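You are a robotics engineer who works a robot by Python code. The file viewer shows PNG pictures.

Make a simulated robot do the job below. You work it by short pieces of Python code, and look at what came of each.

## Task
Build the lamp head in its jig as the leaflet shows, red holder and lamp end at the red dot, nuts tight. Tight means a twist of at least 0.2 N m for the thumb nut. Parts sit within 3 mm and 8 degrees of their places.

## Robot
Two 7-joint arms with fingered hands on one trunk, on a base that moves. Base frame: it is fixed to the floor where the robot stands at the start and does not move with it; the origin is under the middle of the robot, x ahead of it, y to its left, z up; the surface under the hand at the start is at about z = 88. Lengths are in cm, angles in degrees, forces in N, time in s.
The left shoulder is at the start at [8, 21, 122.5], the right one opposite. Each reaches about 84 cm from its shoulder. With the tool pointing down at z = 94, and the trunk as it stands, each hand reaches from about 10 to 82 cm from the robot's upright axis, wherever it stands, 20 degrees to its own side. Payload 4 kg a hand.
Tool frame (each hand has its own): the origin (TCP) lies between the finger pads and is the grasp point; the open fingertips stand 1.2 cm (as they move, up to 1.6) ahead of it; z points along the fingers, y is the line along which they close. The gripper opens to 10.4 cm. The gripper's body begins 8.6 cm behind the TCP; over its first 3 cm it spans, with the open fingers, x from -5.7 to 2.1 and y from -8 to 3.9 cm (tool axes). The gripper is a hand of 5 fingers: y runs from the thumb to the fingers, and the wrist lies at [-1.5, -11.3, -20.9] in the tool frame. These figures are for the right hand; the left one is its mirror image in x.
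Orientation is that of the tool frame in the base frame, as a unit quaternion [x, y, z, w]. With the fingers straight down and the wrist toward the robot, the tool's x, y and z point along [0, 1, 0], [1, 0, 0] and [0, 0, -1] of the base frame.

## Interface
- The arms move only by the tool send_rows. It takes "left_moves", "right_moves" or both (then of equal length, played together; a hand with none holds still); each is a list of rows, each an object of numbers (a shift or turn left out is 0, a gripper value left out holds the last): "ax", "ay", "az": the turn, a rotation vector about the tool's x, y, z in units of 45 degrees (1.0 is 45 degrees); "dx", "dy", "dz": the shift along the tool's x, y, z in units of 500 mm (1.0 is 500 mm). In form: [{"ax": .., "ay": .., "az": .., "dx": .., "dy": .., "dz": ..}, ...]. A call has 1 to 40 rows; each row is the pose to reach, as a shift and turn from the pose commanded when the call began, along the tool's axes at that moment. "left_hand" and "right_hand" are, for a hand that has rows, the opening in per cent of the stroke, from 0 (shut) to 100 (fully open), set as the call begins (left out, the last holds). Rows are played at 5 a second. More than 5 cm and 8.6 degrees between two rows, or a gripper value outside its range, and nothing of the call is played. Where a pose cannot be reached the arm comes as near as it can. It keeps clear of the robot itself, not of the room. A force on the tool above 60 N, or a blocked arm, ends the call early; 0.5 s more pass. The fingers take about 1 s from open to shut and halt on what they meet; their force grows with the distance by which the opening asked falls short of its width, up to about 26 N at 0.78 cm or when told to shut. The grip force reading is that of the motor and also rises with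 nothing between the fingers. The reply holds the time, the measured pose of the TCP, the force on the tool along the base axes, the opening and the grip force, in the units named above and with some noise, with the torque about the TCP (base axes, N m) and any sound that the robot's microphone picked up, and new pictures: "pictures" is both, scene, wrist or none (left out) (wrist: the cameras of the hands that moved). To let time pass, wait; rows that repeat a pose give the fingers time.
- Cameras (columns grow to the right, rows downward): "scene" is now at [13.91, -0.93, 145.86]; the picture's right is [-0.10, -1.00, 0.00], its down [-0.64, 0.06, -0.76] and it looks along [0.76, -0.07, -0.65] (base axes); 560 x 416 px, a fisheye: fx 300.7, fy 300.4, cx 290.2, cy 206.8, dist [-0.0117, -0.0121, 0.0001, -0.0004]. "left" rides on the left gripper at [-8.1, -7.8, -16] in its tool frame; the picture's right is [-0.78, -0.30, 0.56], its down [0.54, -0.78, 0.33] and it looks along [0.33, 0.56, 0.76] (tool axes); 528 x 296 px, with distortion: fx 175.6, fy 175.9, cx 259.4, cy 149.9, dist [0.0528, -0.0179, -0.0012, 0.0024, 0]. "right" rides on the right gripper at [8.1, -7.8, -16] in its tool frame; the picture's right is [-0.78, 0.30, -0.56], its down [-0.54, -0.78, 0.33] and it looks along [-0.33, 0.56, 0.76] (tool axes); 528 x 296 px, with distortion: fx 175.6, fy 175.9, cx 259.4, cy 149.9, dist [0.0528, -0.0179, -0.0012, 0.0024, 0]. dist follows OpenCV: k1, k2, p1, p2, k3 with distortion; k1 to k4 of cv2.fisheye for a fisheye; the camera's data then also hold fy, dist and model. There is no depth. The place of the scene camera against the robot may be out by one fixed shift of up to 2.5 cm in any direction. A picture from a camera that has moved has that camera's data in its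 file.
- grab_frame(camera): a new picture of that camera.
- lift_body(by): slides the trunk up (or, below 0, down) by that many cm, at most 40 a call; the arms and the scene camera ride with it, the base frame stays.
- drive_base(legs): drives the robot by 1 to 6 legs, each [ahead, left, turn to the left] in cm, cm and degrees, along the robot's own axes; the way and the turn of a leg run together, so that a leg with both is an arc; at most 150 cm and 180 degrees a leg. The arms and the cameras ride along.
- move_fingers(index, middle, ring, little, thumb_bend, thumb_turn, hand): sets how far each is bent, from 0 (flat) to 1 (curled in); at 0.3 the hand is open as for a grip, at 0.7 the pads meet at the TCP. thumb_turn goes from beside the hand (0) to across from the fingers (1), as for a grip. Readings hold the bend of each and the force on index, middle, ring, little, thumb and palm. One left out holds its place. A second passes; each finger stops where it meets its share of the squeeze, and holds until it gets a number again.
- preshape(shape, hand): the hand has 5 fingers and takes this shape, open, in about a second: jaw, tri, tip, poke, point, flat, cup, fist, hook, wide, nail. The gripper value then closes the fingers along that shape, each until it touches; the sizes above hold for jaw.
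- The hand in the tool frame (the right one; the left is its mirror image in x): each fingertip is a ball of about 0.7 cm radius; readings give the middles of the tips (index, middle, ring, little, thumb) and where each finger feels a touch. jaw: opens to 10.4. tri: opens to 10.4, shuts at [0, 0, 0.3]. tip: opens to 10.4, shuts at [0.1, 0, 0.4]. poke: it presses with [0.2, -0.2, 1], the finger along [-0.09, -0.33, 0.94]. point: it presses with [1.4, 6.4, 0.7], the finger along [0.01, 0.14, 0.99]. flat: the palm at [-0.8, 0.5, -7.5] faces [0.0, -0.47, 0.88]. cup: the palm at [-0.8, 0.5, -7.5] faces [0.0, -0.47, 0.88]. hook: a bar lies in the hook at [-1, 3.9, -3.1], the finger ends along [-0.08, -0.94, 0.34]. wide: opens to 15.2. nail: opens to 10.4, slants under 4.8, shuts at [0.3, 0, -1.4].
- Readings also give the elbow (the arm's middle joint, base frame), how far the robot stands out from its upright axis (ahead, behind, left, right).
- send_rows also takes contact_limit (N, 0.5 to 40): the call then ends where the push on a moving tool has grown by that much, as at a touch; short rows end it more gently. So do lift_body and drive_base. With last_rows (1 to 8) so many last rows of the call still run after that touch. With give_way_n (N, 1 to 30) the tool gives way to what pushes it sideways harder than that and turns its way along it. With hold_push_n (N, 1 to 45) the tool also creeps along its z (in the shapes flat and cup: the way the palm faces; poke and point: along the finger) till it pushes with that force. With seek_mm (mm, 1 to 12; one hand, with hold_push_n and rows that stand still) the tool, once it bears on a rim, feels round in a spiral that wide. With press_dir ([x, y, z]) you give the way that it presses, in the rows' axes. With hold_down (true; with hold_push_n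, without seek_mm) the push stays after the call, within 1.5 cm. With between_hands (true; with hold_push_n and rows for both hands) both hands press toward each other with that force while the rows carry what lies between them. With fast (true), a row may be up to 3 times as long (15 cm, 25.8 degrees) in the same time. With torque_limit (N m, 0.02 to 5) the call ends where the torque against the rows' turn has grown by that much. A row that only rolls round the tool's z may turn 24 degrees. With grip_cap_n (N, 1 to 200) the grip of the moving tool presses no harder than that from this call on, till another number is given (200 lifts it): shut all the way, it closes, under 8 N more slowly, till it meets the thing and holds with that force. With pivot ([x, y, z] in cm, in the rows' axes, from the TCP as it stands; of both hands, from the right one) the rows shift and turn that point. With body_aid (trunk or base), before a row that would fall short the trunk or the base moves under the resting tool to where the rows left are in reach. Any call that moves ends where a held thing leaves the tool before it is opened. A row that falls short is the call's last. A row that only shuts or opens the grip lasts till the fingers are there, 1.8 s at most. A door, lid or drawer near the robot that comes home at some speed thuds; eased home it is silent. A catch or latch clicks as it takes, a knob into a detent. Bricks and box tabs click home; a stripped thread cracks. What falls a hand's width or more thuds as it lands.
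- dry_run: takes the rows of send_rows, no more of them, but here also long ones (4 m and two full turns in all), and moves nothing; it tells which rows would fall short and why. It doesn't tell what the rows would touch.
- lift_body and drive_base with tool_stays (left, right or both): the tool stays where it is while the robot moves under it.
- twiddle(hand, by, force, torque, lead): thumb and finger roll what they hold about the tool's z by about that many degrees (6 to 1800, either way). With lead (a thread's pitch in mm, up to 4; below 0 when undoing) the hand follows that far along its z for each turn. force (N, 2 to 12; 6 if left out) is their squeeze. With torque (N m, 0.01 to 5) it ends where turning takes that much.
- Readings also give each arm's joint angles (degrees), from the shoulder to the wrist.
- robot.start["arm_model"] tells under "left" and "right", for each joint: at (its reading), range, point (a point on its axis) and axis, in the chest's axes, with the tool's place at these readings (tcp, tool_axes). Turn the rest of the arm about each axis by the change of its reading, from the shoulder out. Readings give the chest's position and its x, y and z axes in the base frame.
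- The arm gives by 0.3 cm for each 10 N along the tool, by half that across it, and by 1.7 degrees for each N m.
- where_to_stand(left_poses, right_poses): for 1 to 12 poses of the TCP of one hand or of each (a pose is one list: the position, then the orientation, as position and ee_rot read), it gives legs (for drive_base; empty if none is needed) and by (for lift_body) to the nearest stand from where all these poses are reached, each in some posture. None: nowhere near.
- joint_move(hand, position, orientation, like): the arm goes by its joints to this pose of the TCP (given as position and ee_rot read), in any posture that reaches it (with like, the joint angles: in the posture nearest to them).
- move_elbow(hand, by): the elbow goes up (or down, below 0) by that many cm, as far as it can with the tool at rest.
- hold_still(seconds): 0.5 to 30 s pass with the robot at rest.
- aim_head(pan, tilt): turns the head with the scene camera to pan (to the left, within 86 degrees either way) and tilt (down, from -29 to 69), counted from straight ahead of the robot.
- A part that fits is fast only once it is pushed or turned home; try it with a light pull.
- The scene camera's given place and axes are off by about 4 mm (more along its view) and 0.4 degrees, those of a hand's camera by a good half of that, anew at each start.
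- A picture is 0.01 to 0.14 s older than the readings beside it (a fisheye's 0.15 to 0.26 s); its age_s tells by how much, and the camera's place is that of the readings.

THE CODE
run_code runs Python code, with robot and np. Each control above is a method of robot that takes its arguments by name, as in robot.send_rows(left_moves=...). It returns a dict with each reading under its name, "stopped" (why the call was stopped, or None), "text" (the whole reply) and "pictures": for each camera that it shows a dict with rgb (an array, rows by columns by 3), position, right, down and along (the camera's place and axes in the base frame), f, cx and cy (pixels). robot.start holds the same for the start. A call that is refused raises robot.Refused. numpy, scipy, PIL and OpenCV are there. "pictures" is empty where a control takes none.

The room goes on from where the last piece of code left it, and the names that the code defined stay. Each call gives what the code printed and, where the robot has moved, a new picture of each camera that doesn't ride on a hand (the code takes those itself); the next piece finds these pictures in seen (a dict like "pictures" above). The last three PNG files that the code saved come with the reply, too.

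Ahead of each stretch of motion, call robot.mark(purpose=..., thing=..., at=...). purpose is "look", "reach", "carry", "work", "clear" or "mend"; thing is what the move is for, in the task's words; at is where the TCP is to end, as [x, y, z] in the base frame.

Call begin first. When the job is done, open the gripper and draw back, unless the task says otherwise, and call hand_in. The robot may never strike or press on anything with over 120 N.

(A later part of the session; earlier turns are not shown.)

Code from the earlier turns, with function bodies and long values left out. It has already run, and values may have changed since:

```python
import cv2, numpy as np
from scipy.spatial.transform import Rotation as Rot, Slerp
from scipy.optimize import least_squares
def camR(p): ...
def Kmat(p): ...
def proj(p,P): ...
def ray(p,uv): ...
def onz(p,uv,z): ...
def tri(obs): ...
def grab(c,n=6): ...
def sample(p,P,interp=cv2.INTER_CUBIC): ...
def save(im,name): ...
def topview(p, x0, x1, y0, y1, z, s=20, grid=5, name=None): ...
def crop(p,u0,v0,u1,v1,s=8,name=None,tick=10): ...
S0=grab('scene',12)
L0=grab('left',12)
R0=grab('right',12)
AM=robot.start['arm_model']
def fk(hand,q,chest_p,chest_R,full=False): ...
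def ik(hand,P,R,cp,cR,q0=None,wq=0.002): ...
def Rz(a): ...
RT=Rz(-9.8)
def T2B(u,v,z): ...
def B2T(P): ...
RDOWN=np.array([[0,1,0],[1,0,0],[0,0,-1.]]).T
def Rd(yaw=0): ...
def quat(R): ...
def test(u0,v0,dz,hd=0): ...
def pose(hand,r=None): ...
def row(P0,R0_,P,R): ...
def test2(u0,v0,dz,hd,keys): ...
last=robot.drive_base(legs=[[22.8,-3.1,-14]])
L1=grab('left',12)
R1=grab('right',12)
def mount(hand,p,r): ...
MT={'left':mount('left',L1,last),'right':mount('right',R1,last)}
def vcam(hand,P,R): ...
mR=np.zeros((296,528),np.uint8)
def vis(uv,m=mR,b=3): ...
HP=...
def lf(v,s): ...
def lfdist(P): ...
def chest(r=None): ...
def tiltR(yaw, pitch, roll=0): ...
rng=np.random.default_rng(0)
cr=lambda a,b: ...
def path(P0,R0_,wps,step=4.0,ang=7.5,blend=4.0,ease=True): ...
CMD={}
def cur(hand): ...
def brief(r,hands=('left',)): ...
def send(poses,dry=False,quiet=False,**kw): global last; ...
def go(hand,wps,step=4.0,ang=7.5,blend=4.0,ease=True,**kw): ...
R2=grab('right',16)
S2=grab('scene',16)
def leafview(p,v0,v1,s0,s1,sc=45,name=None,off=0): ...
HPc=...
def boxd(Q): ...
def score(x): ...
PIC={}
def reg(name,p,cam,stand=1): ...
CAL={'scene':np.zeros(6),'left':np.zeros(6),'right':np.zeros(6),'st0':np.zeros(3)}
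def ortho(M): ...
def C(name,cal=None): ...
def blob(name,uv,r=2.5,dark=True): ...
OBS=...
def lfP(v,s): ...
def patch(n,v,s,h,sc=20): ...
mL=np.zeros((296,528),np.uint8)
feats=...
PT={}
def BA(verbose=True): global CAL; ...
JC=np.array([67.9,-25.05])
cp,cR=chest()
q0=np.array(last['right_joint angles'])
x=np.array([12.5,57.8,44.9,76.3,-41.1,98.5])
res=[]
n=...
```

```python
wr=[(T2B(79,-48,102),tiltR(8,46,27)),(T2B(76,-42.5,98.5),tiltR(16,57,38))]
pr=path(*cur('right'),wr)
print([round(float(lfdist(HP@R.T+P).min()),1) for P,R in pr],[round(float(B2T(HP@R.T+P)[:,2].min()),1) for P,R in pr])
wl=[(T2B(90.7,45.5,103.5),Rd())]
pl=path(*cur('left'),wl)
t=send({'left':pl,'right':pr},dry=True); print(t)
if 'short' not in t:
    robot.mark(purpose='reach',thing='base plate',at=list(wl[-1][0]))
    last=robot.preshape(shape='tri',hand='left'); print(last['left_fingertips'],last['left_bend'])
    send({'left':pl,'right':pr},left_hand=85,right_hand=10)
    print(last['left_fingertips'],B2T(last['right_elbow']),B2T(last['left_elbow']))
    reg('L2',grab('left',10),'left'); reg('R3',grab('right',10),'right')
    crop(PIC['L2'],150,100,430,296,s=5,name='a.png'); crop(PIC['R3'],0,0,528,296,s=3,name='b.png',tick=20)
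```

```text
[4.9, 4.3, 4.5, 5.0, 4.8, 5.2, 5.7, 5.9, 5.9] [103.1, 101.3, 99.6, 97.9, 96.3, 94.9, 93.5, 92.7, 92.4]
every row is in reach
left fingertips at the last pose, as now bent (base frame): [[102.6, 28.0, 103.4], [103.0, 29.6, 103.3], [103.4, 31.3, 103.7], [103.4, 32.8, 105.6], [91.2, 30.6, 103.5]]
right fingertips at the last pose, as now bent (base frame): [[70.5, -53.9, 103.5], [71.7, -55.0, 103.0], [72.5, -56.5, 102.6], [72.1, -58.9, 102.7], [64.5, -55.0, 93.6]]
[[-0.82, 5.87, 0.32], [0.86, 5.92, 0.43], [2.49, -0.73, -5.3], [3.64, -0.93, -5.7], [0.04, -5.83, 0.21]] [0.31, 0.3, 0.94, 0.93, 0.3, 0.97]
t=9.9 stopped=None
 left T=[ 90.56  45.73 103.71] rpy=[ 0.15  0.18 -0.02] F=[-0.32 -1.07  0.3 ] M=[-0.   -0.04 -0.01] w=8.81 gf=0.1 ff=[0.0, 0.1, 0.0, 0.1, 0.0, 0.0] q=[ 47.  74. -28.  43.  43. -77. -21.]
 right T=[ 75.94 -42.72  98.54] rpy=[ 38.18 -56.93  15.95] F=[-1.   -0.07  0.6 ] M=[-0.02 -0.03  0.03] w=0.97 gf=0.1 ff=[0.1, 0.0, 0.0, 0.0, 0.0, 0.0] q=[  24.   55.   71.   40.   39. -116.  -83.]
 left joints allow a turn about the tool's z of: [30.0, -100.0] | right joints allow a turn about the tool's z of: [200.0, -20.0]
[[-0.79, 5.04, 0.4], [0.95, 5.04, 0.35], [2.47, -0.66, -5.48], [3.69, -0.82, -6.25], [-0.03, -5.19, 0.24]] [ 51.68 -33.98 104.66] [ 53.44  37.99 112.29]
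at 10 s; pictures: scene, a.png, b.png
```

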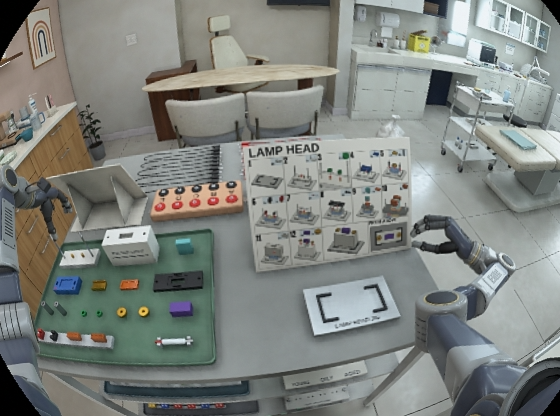

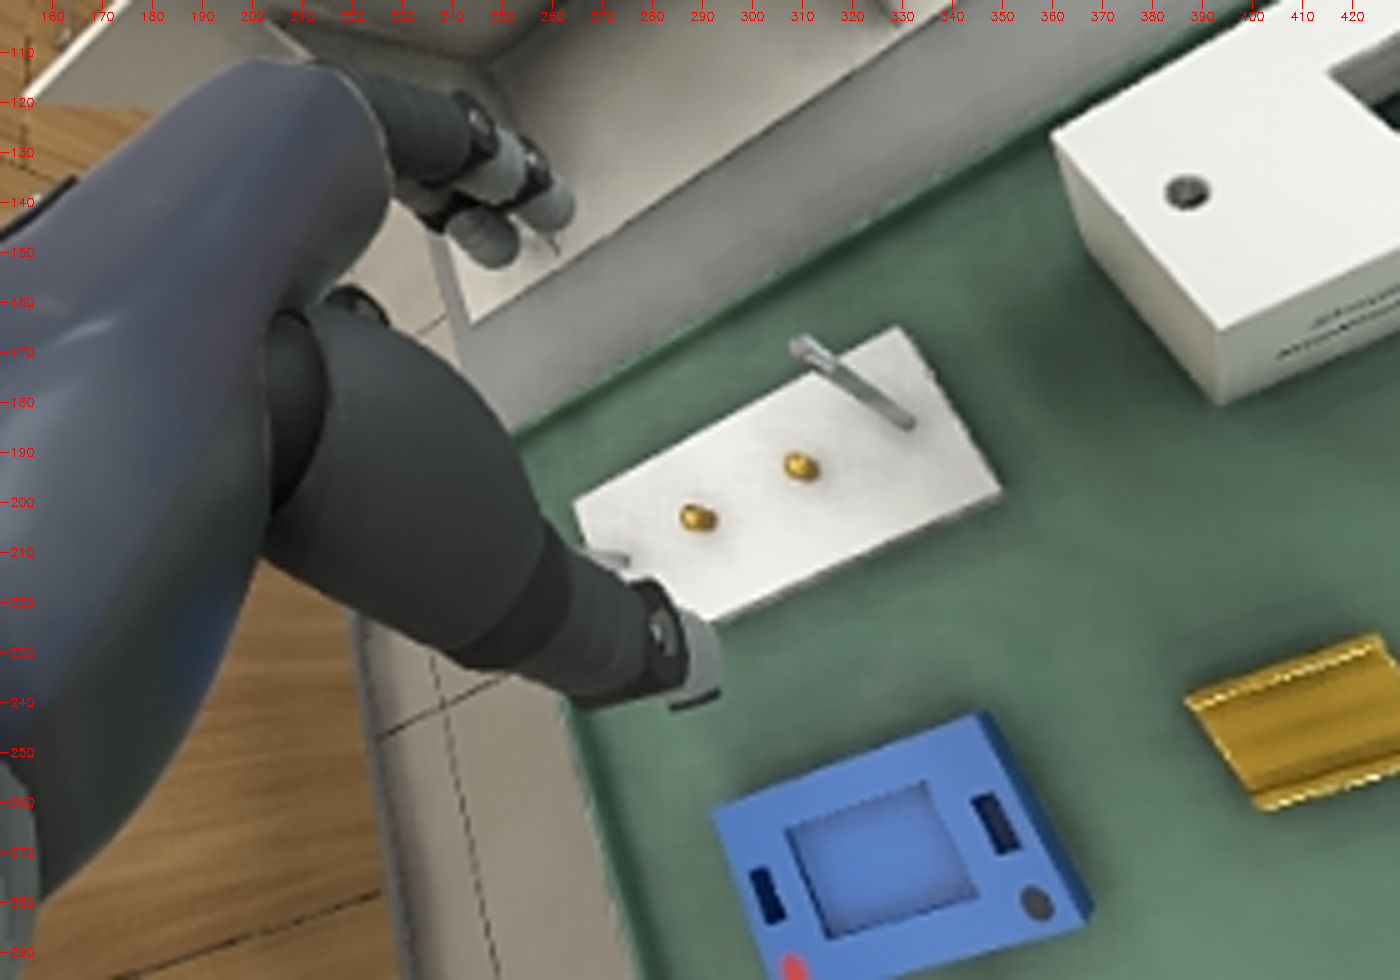

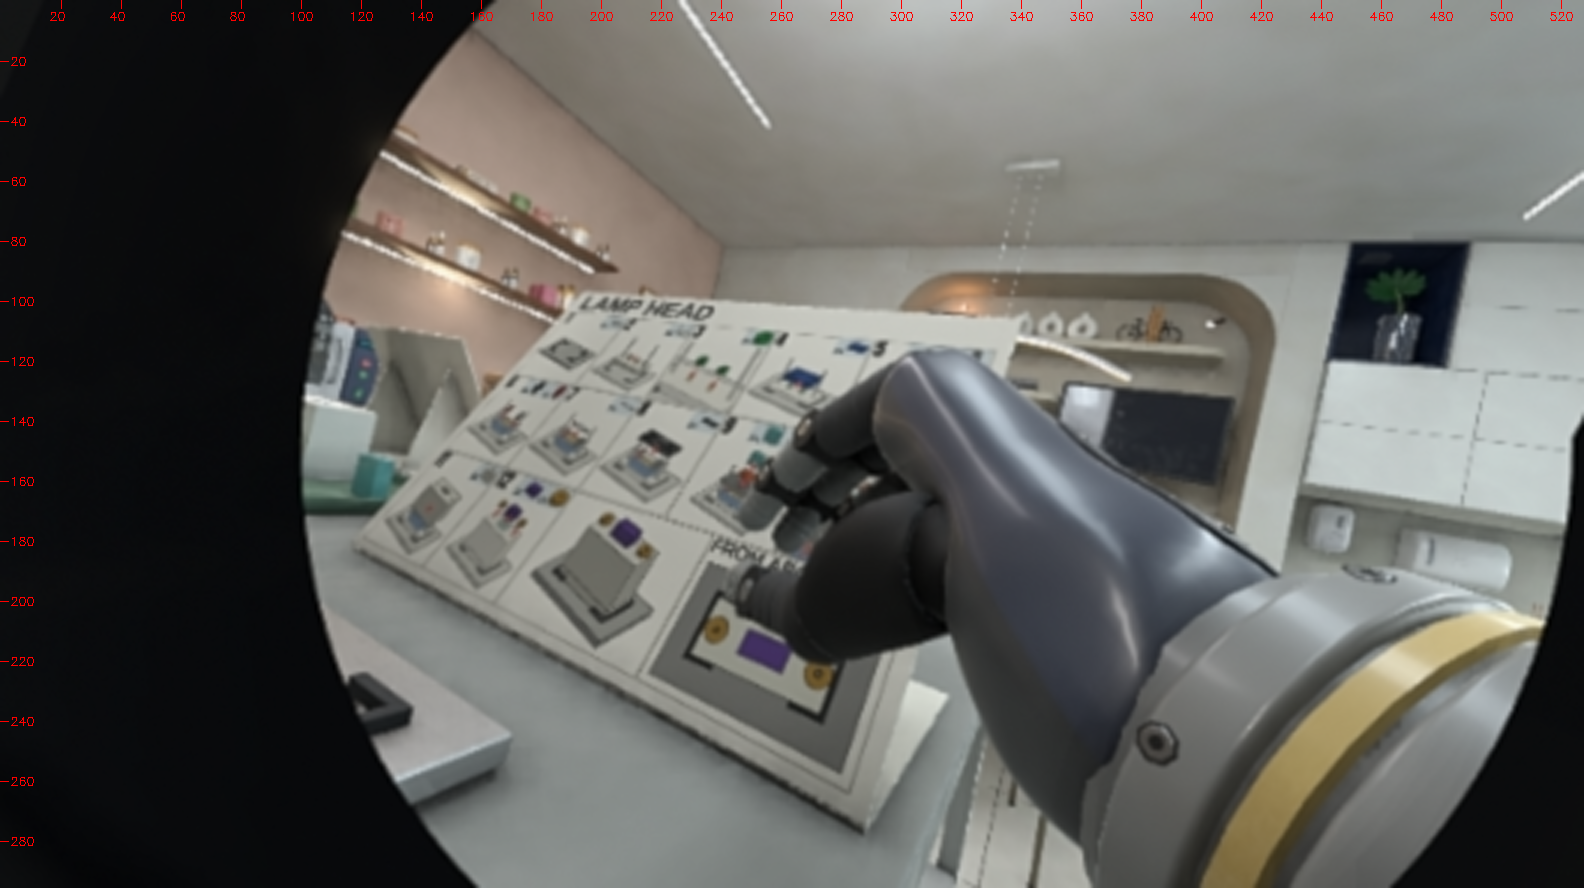

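```python
import time
cp,cR=chest(); qn=np.array(last['right_joint angles'])
def segd(P,a,b):
    d=b-a; t=np.clip((P-a)@d/(d@d),0,1); return np.linalg.norm(P-a-t[...,None]*d,axis=-1)
def fkv(hand,Q,cp,cR):
    m=AM[hand]; N=len(Q); R=np.tile(np.eye(3),(N,1,1)); t=np.zeros((N,3)); pts=[]
    for i in range(7):
        a=np.array(m['axis'][i]); a=a/np.linalg.norm(a); p=np.array(m['point'][i])
        pts.append(cp+(R@p+t)@cR.T)
        Ri=Rot.from_rotvec(np.radians(Q[:,i]-m['at'][i])[:,None]*a).as_matrix()
        t=np.einsum('nij,nj->ni',R,p-Ri@p)+t; R=R@Ri
    return cp+(R@np.array(m['tcp'])+t)@cR.T,cR@R@np.array(m['tool_axes']).T,np.stack(pts,1)
AP=np.array([T2B(JC[0]+a,JC[1]+b,z) for a in(-3.5,3.5) for b in(-6.5,6.5) for z in(89.5,103)])
ld=T2B(7.8,8.1,-16); ld/=np.linalg.norm(ld); Cc=T2B(*JC,95)
def tabled(Q): return np.linalg.norm(np.maximum(np.maximum(np.array([55,-46.5,0])-Q,Q-np.array([140,60,89.5])),0),axis=-1)
def evalq(P,R,pt):
    H=HPc@R.T+P;Q=B2T(H)
    if tabled(Q).min()<3.5 or lfdist(H).min()<4.5 or boxd(Q)<5: return None
    c=vcam('right',P,R); uv=proj(c,AP)
    if (((AP-c['position'])@c['along'])<1).any() or not vis(uv,b=6).all(): return None
    arm=B2T(np.r_[np.linspace(pt[3],pt[5],8),np.linspace(pt[1],pt[3],8)])
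    if tabled(arm).min()<8.5 or boxd(arm)<9: return None
    los=np.concatenate([np.linspace(c['position'],a,12) for a in AP])
    if segd(los,pt[3],pt[5]).min()<9 or segd(los,pt[1],pt[3]).min()<9: return None
    return np.linalg.norm(proj(c,Cc+ld*.5)-proj(c,Cc-ld*.5)),B2T(c['position'])
t0=time.time(); res=[]
lo=np.array([15,10,-70,15,-60,-108,-160]); hi=np.array([95,100,70,110,140,-10,20])
for rep in range(12):
    Q=rng.uniform(lo,hi,(200000,7)); P,R,pt=fkv('right',Q,cp,cR)
    cam=B2T(P+R@MT['right'][0]); al=R@MT['right'][1][:,2]; d=Cc-(P+R@MT['right'][0]); dn=np.linalg.norm(d,axis=1)
    m=(dn<38)&(cam[:,2]>99)&(cam[:,2]<112)&(cam[:,1]<-44)&((al*d).sum(1)/dn>.55)
    for i in np.where(m)[0]:
        s=evalq(P[i],R[i],pt[i])
        if s: res.append((s[0],Q[i],s[1],P[i],R[i],pt[i]))
res.sort(key=lambda r:-r[0]); print(len(res),time.time()-t0)
def rpy(R): return Rot.from_matrix(RT.T@R@RDOWN.T).as_euler('xyz',degrees=True)
for r in res[:14]: print(round(r[0],1),r[1].round(0),'cam',r[2].round(0),'tcp',B2T(r[3]).round(0),rpy(r[4]).round(0),'elb',B2T(r[5][3]).round(0))
```

```text
39 13.384345293045044
5.5 [ 63.  32. -26.  63.  97. -83. -53.] cam [ 56. -48. 104.] tcp [ 72. -41.  95.] [ 43. -37.   4.] elb [ 34. -37.  96.]
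5.1 [ 93.  44. -65.  68. 127. -70. -82.] cam [ 49. -51. 103.] tcp [ 68. -48.  98.] [ 12. -50.  21.] elb [ 25. -44. 100.]
4.9 [  50.   67.  -38.   42.   87.  -99. -155.] cam [ 67. -60. 105.] tcp [ 80. -47.  99.] [-48.  10. 113.] elb [ 44. -47. 109.]
4.8 [ 60.  64. -60.  30. 128. -87. -35.] cam [ 65. -57. 112.] tcp [ 75. -46.  99.] [ 62. -11.   4.] elb [ 39. -49. 109.]
4.7 [ 55.  19.   1.  69.  97. -90. -41.] cam [ 50. -49. 102.] tcp [ 67. -42.  96.] [ 70. -35. -21.] elb [ 34. -31.  93.]
4.7 [ 70.  41. -40.  46. 125. -87. -51.] cam [ 54. -55. 103.] tcp [ 70. -45.  98.] [ 70. -38. -11.] elb [ 33. -42.  99.]
4.6 [ 83.  41. -48.  55. 117. -80. -45.] cam [ 51. -56. 105.] tcp [ 67. -50.  96.] [ 60. -29. -14.] elb [ 29. -42.  99.]
4.5 [ 82.  32. -50.  64. 123. -76. -43.] cam [ 52. -51. 104.] tcp [ 69. -43.  98.] [ 72. -34. -18.] elb [ 29. -39.  96.]
4.5 [ 64.  30. -21.  72.  93. -84. -54.] cam [ 54. -47. 106.] tcp [ 71. -43.  98.] [ 34. -41.   8.] elb [ 34. -37.  96.]
4.4 [  55.   78.  -69.   43.  105.  -94. -148.] cam [ 66. -59. 109.] tcp [ 78. -47.  98.] [-34.  13. 116.] elb [ 43. -50. 115.]
4.4 [  54.   54.  -10.   29.   85. -101.  -32.] cam [ 61. -60. 109.] tcp [ 71. -48.  97.] [ 68. -10.   0.] elb [ 41. -44. 103.]
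4.4 [ 56.  16.   2.  70.  99. -91. -34.] cam [ 48. -50. 102.] tcp [ 65. -42.  97.] [ 78. -30. -24.] elb [ 33. -29.  93.]
4.2 [ 64.  33. -13.  71.  77. -90.   4.] cam [ 57. -55. 112.] tcp [ 68. -47.  98.] [ 68.   4. -23.] elb [ 34. -38.  96.]
4.2 [ 67.  48. -47.  41. 121. -92. -46.] cam [ 57. -55. 105.] tcp [ 70. -44.  96.] [ 64. -26.   4.] elb [ 35. -45. 101.]
at 10 s; pictures: none, as the robot has not moved
```

```python
def climb(q,it=40):
    b=None
    for k in range(it):
        Q=np.clip(q+rng.normal(size=(150,7))*(5 if k<20 else 2),lo,hi); Q[0]=q; P,R,pt=fkv('right',Q,cp,cR)
        for i in range(len(Q)):
            s=evalq(P[i],R[i],pt[i])
            if s and s[1][2]>101 and (b is None or s[0]>b[0]): b=(s[0],Q[i],s[1],P[i],R[i],pt[i])
        q=b[1]
    return b
out=[climb(res[i][1]) for i in (0,2,3)]
for r in out: print(round(r[0],1),r[1].round(0),'cam',r[2].round(0),'tcp',B2T(r[3]).round(1),rpy(r[4]).round(0),'elb',B2T(r[5][3]).round(0),'wr',B2T(r[5][5]).round(0)); print(proj(vcam('right',r[3],r[4]),AP).round(0).tolist())
```

```text
6.3 [ 64.  28. -28.  62. 105. -79. -60.] cam [ 55. -47. 101.] tcp [ 72.8 -40.6  94.7] [ 49. -44.  -2.] elb [ 33. -36.  95.] wr [ 55. -57.  96.]
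[[116.0, 257.0], [102.0, 88.0], [31.0, 222.0], [10.0, 89.0], [180.0, 216.0], [177.0, 101.0], [106.0, 197.0], [96.0, 99.0]]
7.9 [  56.   64.  -49.   43.   74.  -87. -158.] cam [ 64. -64. 102.] tcp [ 77.6 -55.6  91.2] [-36.  27. 109.] elb [ 41. -48. 108.] wr [ 68. -61. 112.]
[[369.0, 18.0], [520.0, 10.0], [401.0, 13.0], [518.0, 7.0], [356.0, 72.0], [478.0, 85.0], [386.0, 58.0], [488.0, 63.0]]
7.6 [ 65.  60. -70.  19. 129. -83. -15.] cam [ 64. -64. 103.] tcp [ 70.5 -51.7  88.6] [ 74.  19. -16.] elb [ 37. -48. 107.] wr [ 56. -69.  96.]
[[154.0, 268.0], [7.0, 283.0], [123.0, 274.0], [8.0, 285.0], [163.0, 217.0], [39.0, 209.0], [133.0, 232.0], [31.0, 231.0]]
at 10 s; pictures: none, as the robot has not moved
```

```python
r=out[0]; qg=r[1]
Q=np.linspace(qn,qg,11); P,R,pt=fkv('right',Q,cp,cR)
for i in range(11):
    H=HPc@R[i].T+P[i]; arm=B2T(np.r_[np.linspace(pt[i][3],pt[i][5],8)])
    print(B2T(P[i]).round(1),'hand-table',tabled(B2T(H)).min().round(1),'leaf',lfdist(H).min().round(1),'arm-table',tabled(arm).min().round(1),B2T(pt[i][3]).round(0))
```

```text
[ 75.7 -42.6  98.8] hand-table 7.3 leaf 5.8 arm-table 11.7 [ 52. -34. 105.]
[ 74.9 -45.6  98.1] hand-table 6.9 leaf 6.4 arm-table 12.0 [ 50. -35. 103.]
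[ 74.2 -47.9  97.7] hand-table 6.6 leaf 7.6 arm-table 12.1 [ 48. -36. 102.]
[ 73.6 -49.5  97.4] hand-table 6.7 leaf 8.6 arm-table 12.4 [ 46. -36. 101.]
[ 73.1 -50.4  97.1] hand-table 6.8 leaf 9.3 arm-table 12.8 [ 44. -37. 100.]
[ 72.8 -50.4  96.8] hand-table 6.6 leaf 9.4 arm-table 13.1 [ 42. -37.  99.]
[ 72.7 -49.8  96.4] hand-table 5.9 leaf 9.0 arm-table 13.3 [ 40. -37.  98.]
[ 72.7 -48.4  96. ] hand-table 5.0 leaf 8.3 arm-table 13.2 [ 38. -37.  97.]
[ 72.7 -46.3  95.5] hand-table 4.3 leaf 7.5 arm-table 12.6 [ 37. -37.  96.]
[ 72.8 -43.7  95. ] hand-table 3.9 leaf 6.5 arm-table 11.5 [ 35. -37.  96.]
[ 72.8 -40.6  94.7] hand-table 3.6 leaf 6.0 arm-table 9.8 [ 33. -36.  95.]
at 10 s; pictures: none, as the robot has not moved
```

```python
Pp,Rp=r[3]+[0,0,0.3],r[4]
robot.mark(purpose='mend',thing='right arm, out of the way of the jig',at=list(Pp))
last=robot.joint_move(hand='right',position=list(Pp),orientation=quat(Rp),like=list(qg)); CMD['right']=None
brief(last,('left','right')); print(B2T(last['right_elbow']))
reg('R4',grab('right',12),'right'); reg('S3',grab('scene',12),'scene'); reg('L3',grab('left',12),'left')
print(PIC['L3']['position']-PIC['L2']['position'])
crop(PIC['R4'],0,0,300,296,s=4,name='b.png',tick=20); crop(PIC['S3'],20,190,200,360,s=7,name='a.png')
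```

```text
t=13.0 stopped=None
 left T=[ 90.53  45.72 103.71] rpy=[ 0.15  0.18 -0.02] F=[-0.1  -0.02  0.6 ] M=[0. 0. 0.] w=8.81 gf=0.0 ff=[0.1, 0.0, 0.1, 0.0, 0.0, 0.0] q=[ 47.  73. -28.  43.  43. -77. -21.]
 right T=[ 72.94 -40.62  94.95] rpy=[ 48.35 -43.45  -2.19] F=[ 0.02 -0.71  0.6 ] M=[ 0.02  0.01 -0.02] w=0.97 gf=0.2 ff=[0.0, 0.1, 0.1, 0.0, 0.1, 0.0] q=[ 61.  28. -22.  63. 102. -80. -58.]
[ 34.13 -35.33  95.03]
[-0.03  0.    0.  ]
at 13 s; pictures: scene, b.png, a.png
```

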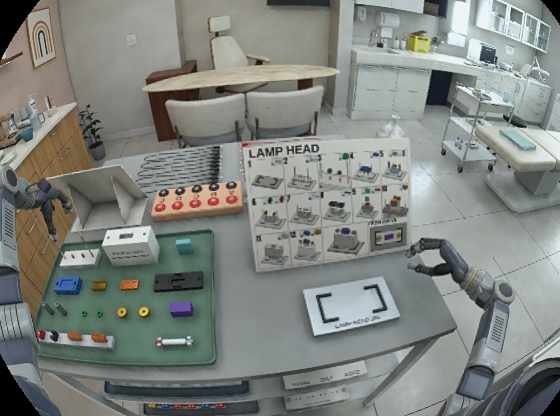

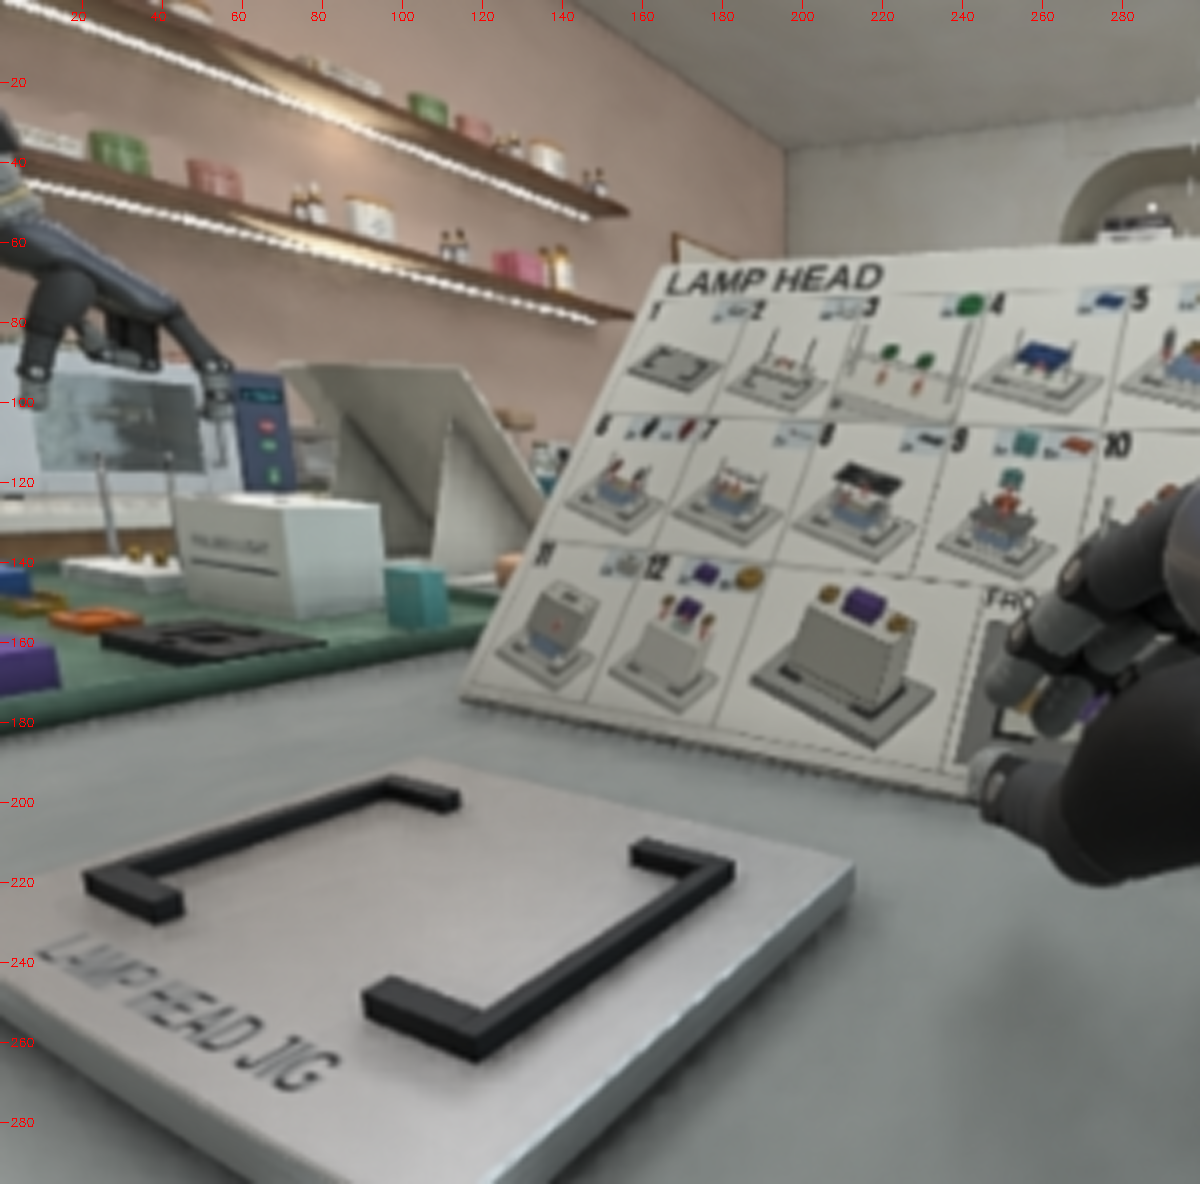

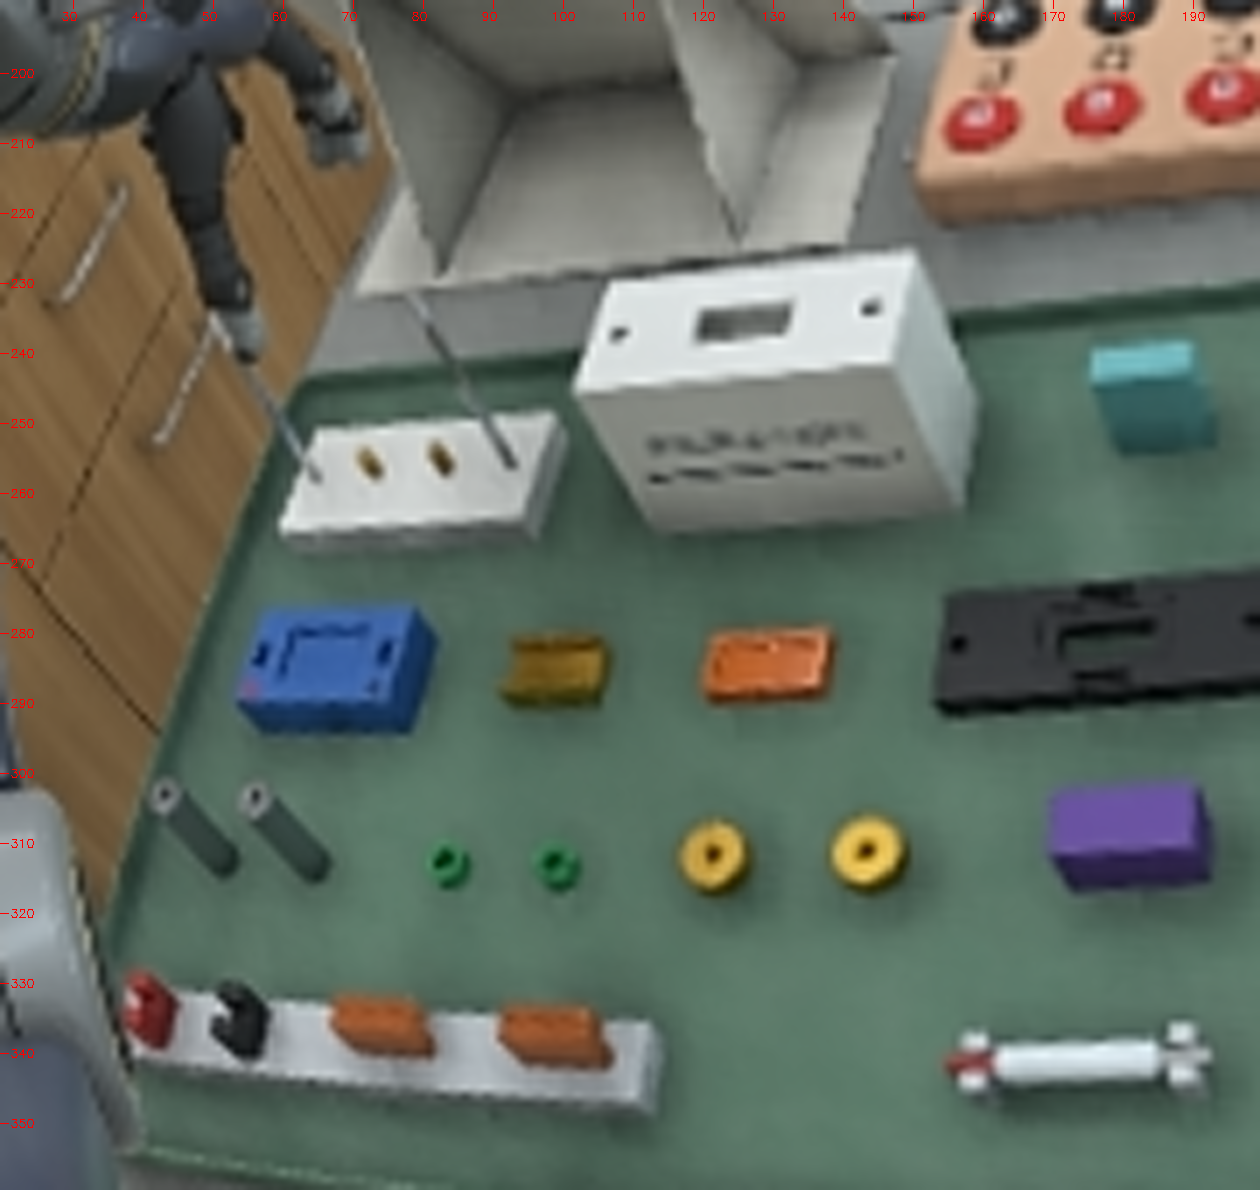

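```python
MT={'left':mount('left',PIC['L3'],last),'right':mount('right',PIC['R4'],last)}
MT={h:(t,ortho(M)) for h,(t,M) in MT.items()}
print(MT['left'][0],MT['right'][0])
def toolof(p):
    t,M=MT[p['cam']]; R=ortho(camR(p))@M.T; return p['position']-R@t,R
def cur(hand):
    p=dict(robot.grab_frame(camera=hand)['pictures'][hand]); p['cam']=hand; return toolof(p)
def toolT(name):
    P,R=toolof(PIC[name]); return RT.T@P,RT.T@R
# ---- primitives (part frame: a along u, b along v, c up)
def seg(p,q,sp=.2,trim=.12):
    p=np.array(p,float);q=np.array(q,float); n=max(2,int(np.linalg.norm(q-p)/sp)); return ('seg',p,q)
def prim_pts(pr,cam,N=None):
    """returns list of (points,tangents) in the part frame, seen from cam (part frame)"""
    k=pr[0]; out=[]
    def line(p,q,n):
        p=np.array(p,float);q=np.array(q,float); t=np.linspace(.08,.92,n)[:,None]; return p+t*(q-p),np.tile((q-p)/np.linalg.norm(q-p),(n,1))
    if k=='seg': out.append(line(pr[1],pr[2],12))
    if k=='rect':
        _,a,b,z,A,B=pr; c=[(a+s*A/2,b+t*B/2,z) for s,t in((1,1),(1,-1),(-1,-1),(-1,1))]
        out+=[line(c[i],c[(i+1)%4],12) for i in range(4)]
    if k=='box':
        _,a,b,z0,z1,A,B=pr[:7]; c=[(a+s*A/2,b+t*B/2) for s,t in((1,1),(1,-1),(-1,-1),(-1,1))]
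        for i in range(4):
            out+=[line((*c[i],z1),(*c[(i+1)%4],z1),14),line((*c[i],z0),(*c[(i+1)%4],z0),14),line((*c[i],z0),(*c[i],z1),6)]
    if k in('circ','cyl'):
        th=np.linspace(0,2*np.pi,24,endpoint=False); a,b=pr[1:3]; r=pr[-1]
        for z in pr[3:-1]: out.append((np.c_[a+r*np.cos(th),b+r*np.sin(th),z+0*th],np.c_[-np.sin(th),np.cos(th),0*th]))
    if k in('cyl','rod'):
        _,a,b,z0,z1,r=pr; d=np.array([cam[0]-a,cam[1]-b]); d/=np.linalg.norm(d); n=np.array([-d[1],d[0]])*r*1.01
        for s in(1,-1): out.append(line((a+s*n[0],b+s*n[1],z0),(a+s*n[0],b+s*n[1],z1),12))
    if k=='hrod':
        _,a,z,b0,b1,r=pr; d=np.array([cam[0]-a,cam[2]-z]); D=np.linalg.norm(d); d/=D; n=np.array([-d[1],d[0]])*r*1.01
        for s in(1,-1): out.append(line((a+s*n[0],b0,z+s*n[1]),(a+s*n[0],b1,z+s*n[1]),14))
    return out
def hidden(P,cam,prims,eps=.015):
    h=np.zeros(len(P),bool); D=cam-P
    for pr in prims:
        if pr[0] in('box','occ'):
            _,a,b,z0,z1,A,B=pr[:7]; lo=np.array([a-A/2,b-B/2,z0])+eps; hi=np.array([a+A/2,b+B/2,z1])-eps
            with np.errstate(all='ignore'): t1=(lo-P)/D; t2=(hi-P)/D
            tn=np.minimum(t1,t2).max(1); tf=np.maximum(t1,t2).min(1); h|=(tf>np.maximum(tn,0))&(tn<1)
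        if pr[0] in('cyl','rod'):
            _,a,b,z0,z1,r=pr; o=P[:,:2]-[a,b]; A=(D[:,:2]**2).sum(1); Bq=(o*D[:,:2]).sum(1); Cq=(o*o).sum(1)-(r-eps)**2; ds=Bq*Bq-A*Cq; sq=np.sqrt(np.maximum(ds,0))
            with np.errstate(all='ignore'): u1=(z0+eps-P[:,2])/D[:,2]; u2=(z1-eps-P[:,2])/D[:,2]
            tn=np.maximum((-Bq-sq)/A,np.minimum(u1,u2)); tf=np.minimum((-Bq+sq)/A,np.maximum(u1,u2)); h|=(ds>0)&(tf>np.maximum(tn,0))
    return h
def ppose(d): return np.array([d['u'],d['v'],d['z']]),Rot.from_euler('xyz',[d.get('rx',0),d.get('ry',0),d['yaw']],degrees=True).as_matrix()
def model_pts(model,d,c,withvis=True):
    o,R=ppose(d); cam=R.T@(c['position']-o); prims=model(d); L=[e for pr in prims for e in prim_pts(pr,cam)]
    P=np.concatenate([e[0] for e in L]); T=np.concatenate([e[1] for e in L])
    return P@R.T+o,T@R.T,(~hidden(P,cam,prims) if withvis else None)
def measure(c,P,T,r,gmin=5):
    uv=proj(c,P); t=proj(c,P+T*.02)-uv; t/=np.linalg.norm(t,axis=1,keepdims=True)+1e-12; n=np.c_[-t[:,1],t[:,0]]
    s=np.arange(-r-.75,r+.76,.25); im=c['rgb'].astype(np.float32)
    def smp(k): 
        X=uv[:,None]+s[None,:,None]*n[:,None]+k*t[:,None]; return cv2.remap(im,X[...,0].astype(np.float32),X[...,1].astype(np.float32),cv2.INTER_CUBIC)
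    a,b,cc=smp(-.6),smp(0),smp(.6); m=(a+b+cc)/3
    g=np.linalg.norm(m[:,4:]-m[:,:-4],axis=2); gt=np.linalg.norm((cc-a)[:,2:-2],axis=2)/1.2; ss=s[2:-2]
    pk=(g[:,1:-1]>=g[:,:-2])&(g[:,1:-1]>g[:,2:])&(g[:,1:-1]>gmin)&(gt[:,1:-1]<.55*g[:,1:-1])
    sc=np.where(pk,np.sqrt(g[:,1:-1])*np.exp(-.5*(ss[1:-1]/(r*.7))**2),0); j=sc.argmax(1)+1; i=np.arange(len(j)); ok=sc.max(1)>0
    den=g[i,j-1]-2*g[i,j]+g[i,j+1]; off=ss[j]+.25*.5*(g[i,j-1]-g[i,j+1])/np.where(abs(den)<1e-9,-1,den)
    H,W=im.shape[:2]; ok&=(uv[:,0]>2)&(uv[:,0]<W-3)&(uv[:,1]>2)&(uv[:,1]<H-3)
    return uv+off[:,None]*n,n,ok,np.clip(g[i,j]/40,0.1,1)
def efit(model,d,free,views,rs=(3,2,1.3,1.0),prior=None,excl=None,shift=(),quiet=False,wts=None):
    """shift: views that get a free 2D image offset"""
    d=dict(d); d0=dict(d); cams={n:C(n) for n in views}; prior=prior or {}; sh={n:np.zeros(2) for n in shift}
    for r in rs:
        M={}
        for n,c in cams.items():
            c2=dict(c)
            if n in sh: c2['cx']+=sh[n][0]; c2['cy']+=sh[n][1]
            P,T,v=model_pts(model,d,c); q,nn,ok,w=measure(c2,P,T,r); ok&=v
            if excl and n in excl:
                for poly in excl[n]: ok&=np.array([cv2.pointPolygonTest(np.float32(poly),(float(a),float(b)),False)<0 for a,b in proj(c2,P)])
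            M[n]=(q[ok],nn[ok],ok,w[ok]*(wts or {}).get(n,1))
        def f(x):
            e=dict(d); e.update(zip(free,x)); o=[]; S=dict(zip(shift,x[len(free):].reshape(-1,2)))
            for n,c in cams.items():
                q,nn,ok,w=M[n]; P,_,_=model_pts(model,e,c,False); o.append(((proj(c,P[ok])+S.get(n,0)-q)*nn).sum(1)*np.sqrt(w)/.3)
            o.append(np.array([(e[k]-d0[k])/prior.get(k,5 if k in('yaw','rx','ry') else 1.) for k in free])); o.append(x[len(free):]/2)
            return np.concatenate(o)
        s=least_squares(f,np.r_[[d[k] for k in free],np.ravel([sh[n] for n in shift])],loss='cauchy',f_scale=1.5,diff_step=None,x_scale=.1)
        d.update(zip(free,map(float,s.x))); sh=dict(zip(shift,s.x[len(free):].reshape(-1,2)))
    sd=np.sqrt(np.diag(np.linalg.pinv(s.jac.T@s.jac)))
    if not quiet: print(' '.join(f'{k}={d[k]:.2f}({sd[i]*2:.2f})' for i,k in enumerate(free)),'| n',{n:int(M[n][2].sum()) for n in M},'res',round(float(np.median(abs(s.fun))*.3),2),{n:v.round(1).tolist() for n,v in sh.items()})
    return d
def overlay(name,items,pad=8,size=760,box=None,alpha=1,gamma=1):
    c=C(name); U=[]
    for model,d in items:
        P,T,v=model_pts(model,d,c); U.append(proj(c,P[v]))
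    A=np.concatenate(U); H,W=c['rgb'].shape[:2]
    u0,v0,u1,v1=box or (max(int(A[:,0].min())-pad,0),max(int(A[:,1].min())-pad,0),min(int(A[:,0].max())+pad,W),min(int(A[:,1].max())+pad,H))
    s=max(2,min(size//(u1-u0),size//(v1-v0),20)); c=dict(c); c['rgb']=255*(np.clip(c['rgb'],0,255)/255)**gamma; im=crop(c,u0,v0,u1,v1,s)
    for uv,col in zip(U,[(255,0,0),(0,255,255),(255,0,255),(255,255,0)]*3):
        for a,b in uv: cv2.circle(im,(int((a-u0+.5)*s*16-8),int((b-v0+.5)*s*16-8)),20,col,-1,cv2.LINE_AA,4)
    cv2.putText(im,name,(im.shape[1]-50,im.shape[0]-8),0,.5,(255,255,0),1)
    return im
def panel(ims,name='a.png',cols=2):
    rows=[]
    for i in range(0,len(ims),cols):
        g=ims[i:i+cols]; h=max(x.shape[0] for x in g); rows.append(np.concatenate([np.pad(x,((0,h-x.shape[0]),(0,4),(0,0))) for x in g],1))
    w=max(x.shape[1] for x in rows); save(np.concatenate([np.pad(x,((0,4),(0,w-x.shape[1]),(0,0))) for x in rows],0),name)
def m_base(d):
    t=d['t']; return [('box',0,0,0,t,d['A'],d['B'])]+[('rod',0,s*d['sb'],t,t+d['sh'],d['sr']) for s in(1,-1)]+[('circ',0,s*d['sb'],t+d['sh'],d['sr']) for s in(1,-1)]+[('cyl',0,s*d['nb'],t,t+d['nh'],d['nr']) for s in(1,-1)]
def m_jig(d):
    A,B,w,h,l=d['A'],d['B'],d['w'],d['h'],d['l']; o=[('box',0,0,-d['t'],0,d['PA'],d['PB'])]
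    for s in(1,-1):
        o.append(('occ',0,s*(B+w)/2,0,h,A+2*w,w))
        for t in(1,-1): o.append(('occ',t*(A+w)/2,s*(B/2+w-l/2),0,h,w,l))
        pts=[(A/2+w,B/2+w-l),(A/2+w,B/2+w),(-A/2-w,B/2+w),(-A/2-w,B/2+w-l),(-A/2,B/2+w-l),(-A/2,B/2),(A/2,B/2),(A/2,B/2+w-l)]
        for i in range(8):
            p,q=pts[i],pts[(i+1)%8]
            for z in(0,h): o.append(('seg',(p[0],s*p[1],z),(q[0],s*q[1],z)))
    return o
D={}
D['base']=dict(u=90.7,v=47,z=88.9,yaw=0,t=1.2,A=6,B=13,sb=5.5,sh=9,sr=.2,nb=1.8,nh=1.2,nr=.3)
D['jig']=dict(u=67.9,v=-25.05,z=89.5,yaw=0,A=6.2,B=13.2,w=.5,h=.5,l=3.2,t=1,PA=11.9,PB=19.9)
panel([overlay(n,[(m_base,D['base'])]) for n in('L3','S3','R4','L0')],'a.png')
panel([overlay(n,[(m_jig,D['jig'])]) for n in('R1','S3','R4')],'b.png')
```

```text
[ -8.16  -7.87 -16.01] [  8.03  -7.87 -16.11]
at 13 s; pictures: a.png, b.png
```

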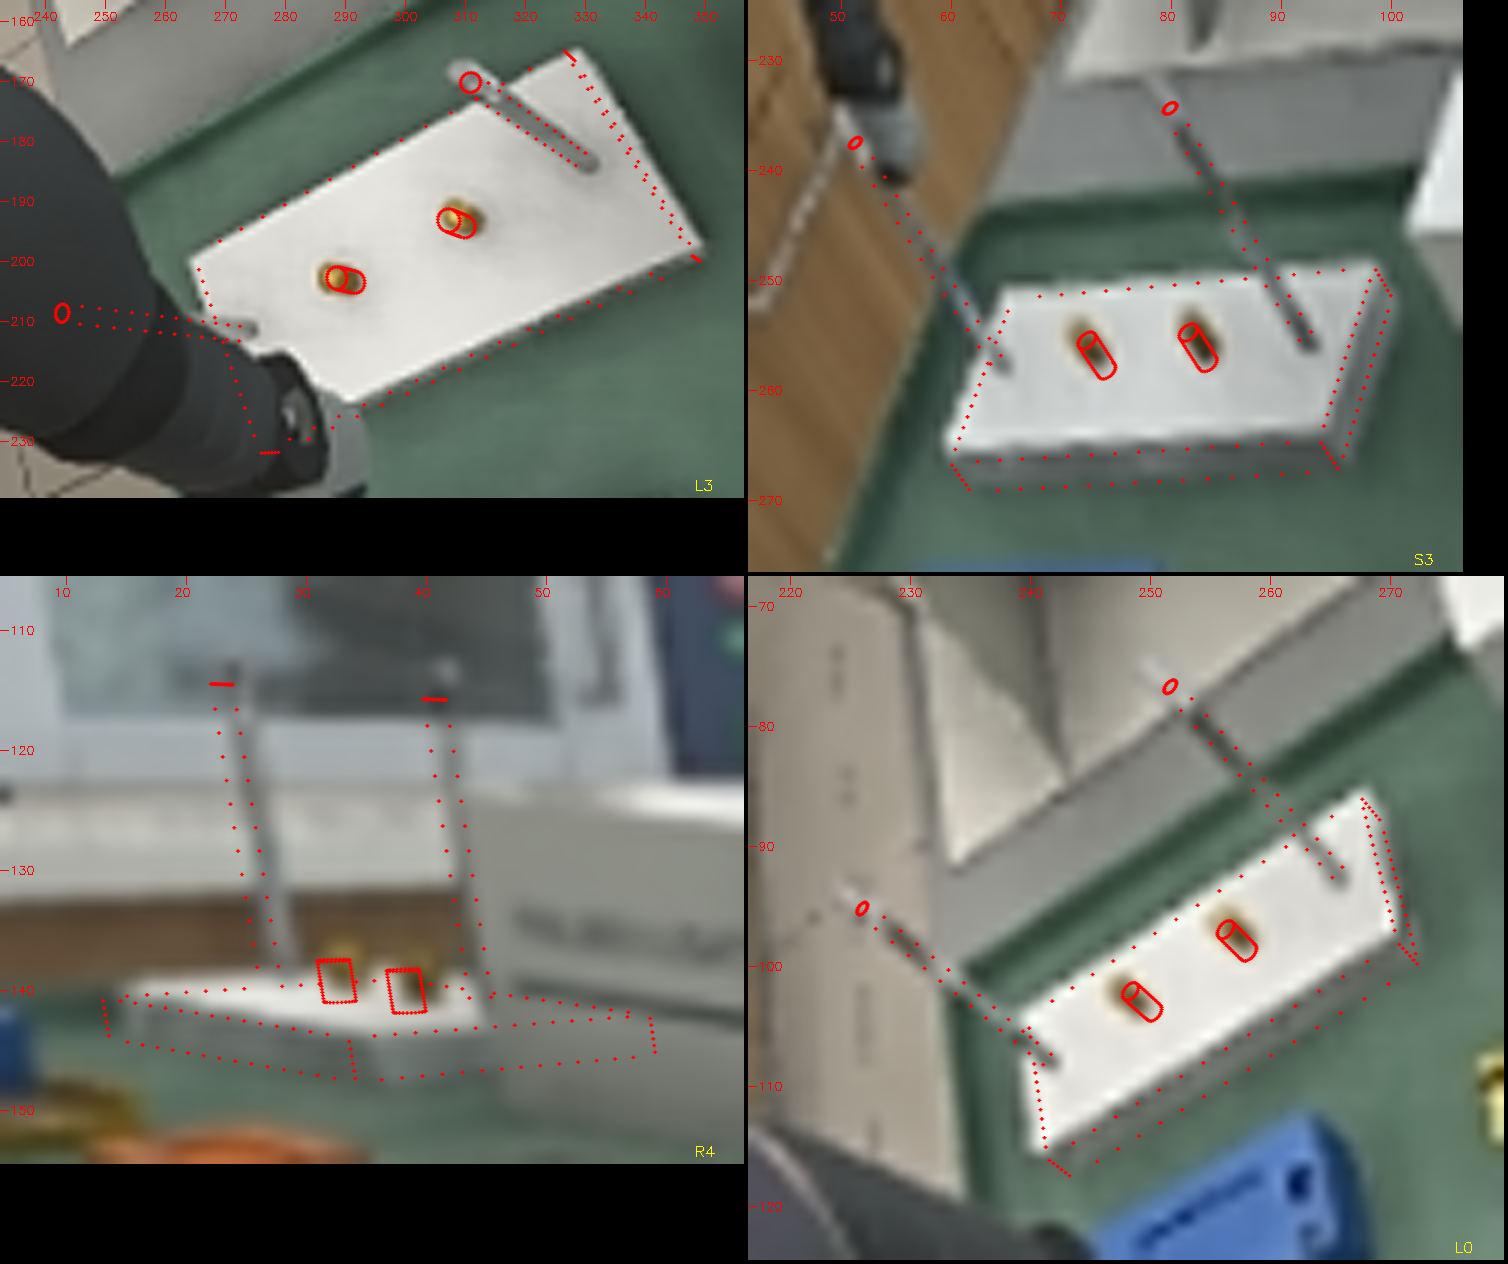

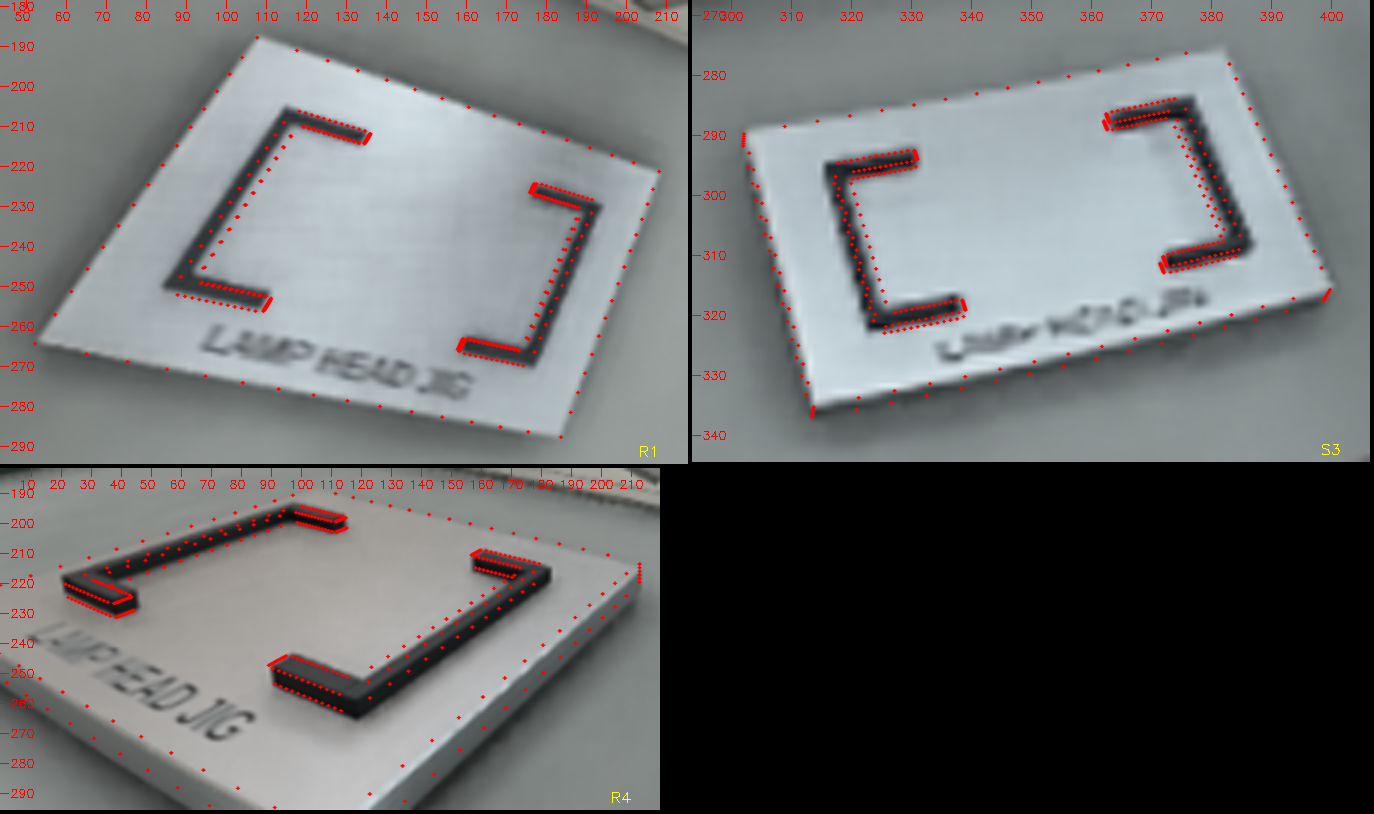

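```python
D['base'].update(u=90.85,v=46.95,z=89.1,B=13.3,sh=9.5,nb=2.0)
EXC={'L3':[[(200,150),(250,170),(262,205),(283,213),(296,228),(294,245),(200,245)]],'R4':[[(44,120),(100,120),(100,157),(44,157)]]}
D['base']=efit(m_base,D['base'],['u','v','z','yaw','t','A','B','sb','sh','nb','nh','nr','sr'],['L3','S3','L0','S0'],excl=EXC,rs=(2,1.5,1.2,1))
D['jig'].update(B=13.6,A=6.1)
D['jig']=efit(m_jig,D['jig'],['u','v','z','yaw','A','B','w','h','l','t','PA','PB'],['R1','S3','R4'],shift=['R4'],rs=(2,1.5,1.2,1))
def m_hous(d): return [('box',0,0,0,d['h'],d['A'],d['B']),('rect',0,0,d['h'],d['a'],d['b'])]+[('circ',0,s*d['sb'],d['h'],d['r']) for s in(1,-1)]
def m_blue(d):
    h=d['h']; return [('box',0,0,0,h,d['A'],d['B']),('rect',0,0,h,d['a'],d['b'])]+[('rect',0,s*d['sb'],h,d['sa'],d['sw']) for s in(1,-1)]
def m_plate(d):
    h=d['h']; return [('box',0,0,0,h,d['A'],d['B']),('rect',0,0,h,d['a'],d['b'])]+[('circ',0,s*d['sb'],h,d['r']) for s in(1,-1)]+[('rect',s*d['ta'],0,h,d['tw'],d['tl']) for s in(1,-1)]
def m_box(d): return [('box',0,0,0,d['h'],d['A'],d['B'])]
c=C('L3'); print('blue',[onz(c,uv,91.2) for uv in[(292,261.5),(344.5,242),(365,284)]],'hous',[onz(c,uv,97) for uv in[(360,126),(393.5,165)]])
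D['hous']=dict(u=90.7,v=27.6,z=89.1,yaw=0,h=7.9,A=5.8,B=13.3,a=1.6,b=3.6,sb=5.5,r=.3)
D['blue']=dict(u=81.2,v=45.8,z=89.1,yaw=0,h=2.1,A=5,B=8,a=2.6,b=4.2,sb=3.3,sa=1.3,sw=.5)
D['plate']=dict(u=80.55,v=14.2,z=89.1,yaw=0,h=.9,A=5.2,B=12.8,a=2.6,b=4.8,sb=5.5,r=.3,ta=1.9,tw=.5,tl=2.2)
panel([overlay(n,[(m_hous,D['hous'])],size=500) for n in('L3','S3','R4')]+[overlay(n,[(m_blue,D['blue'])],size=500) for n in('L3','S3','L1')]+[overlay(n,[(m_plate,D['plate'])],size=500,gamma=.6) for n in('L1','S3','R0')],'b.png',3)
panel([overlay(n,[(m_base,D['base'])]) for n in('L3','S3')]+[overlay(n,[(m_jig,D['jig'])]) for n in('R1','R4')],'a.png')
```

```text
u=90.66(0.02) v=46.88(0.02) z=89.01(0.06) yaw=-0.82(0.23) t=1.53(0.06) A=5.69(0.04) B=13.50(0.05) sb=5.49(0.03) sh=9.70(0.05) nb=1.99(0.01) nh=1.12(0.05) nr=0.38(0.01) sr=0.22(0.02) | n {'L3': 219, 'S3': 252, 'L0': 259, 'S0': 250} res 0.17 {}
u=67.91(0.01) v=-25.07(0.01) z=89.37(0.03) yaw=-0.57(0.05) A=5.94(0.02) B=13.78(0.03) w=0.59(0.01) h=0.62(0.01) l=3.45(0.02) t=0.74(0.07) PA=11.94(0.03) PB=19.90(0.03) | n {'R1': 356, 'S3': 352, 'R4': 319} res 0.17 {'R4': [0.2, -0.6]}
blue [array([83.03, 51.9 , 91.2 ]), array([83.01, 43.64, 91.2 ]), array([78.55, 43.85, 91.2 ])] hous [array([93.4 , 34.17, 97.  ]), array([87.73, 34.23, 97.  ])]
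at 13 s; pictures: b.png, a.png
```

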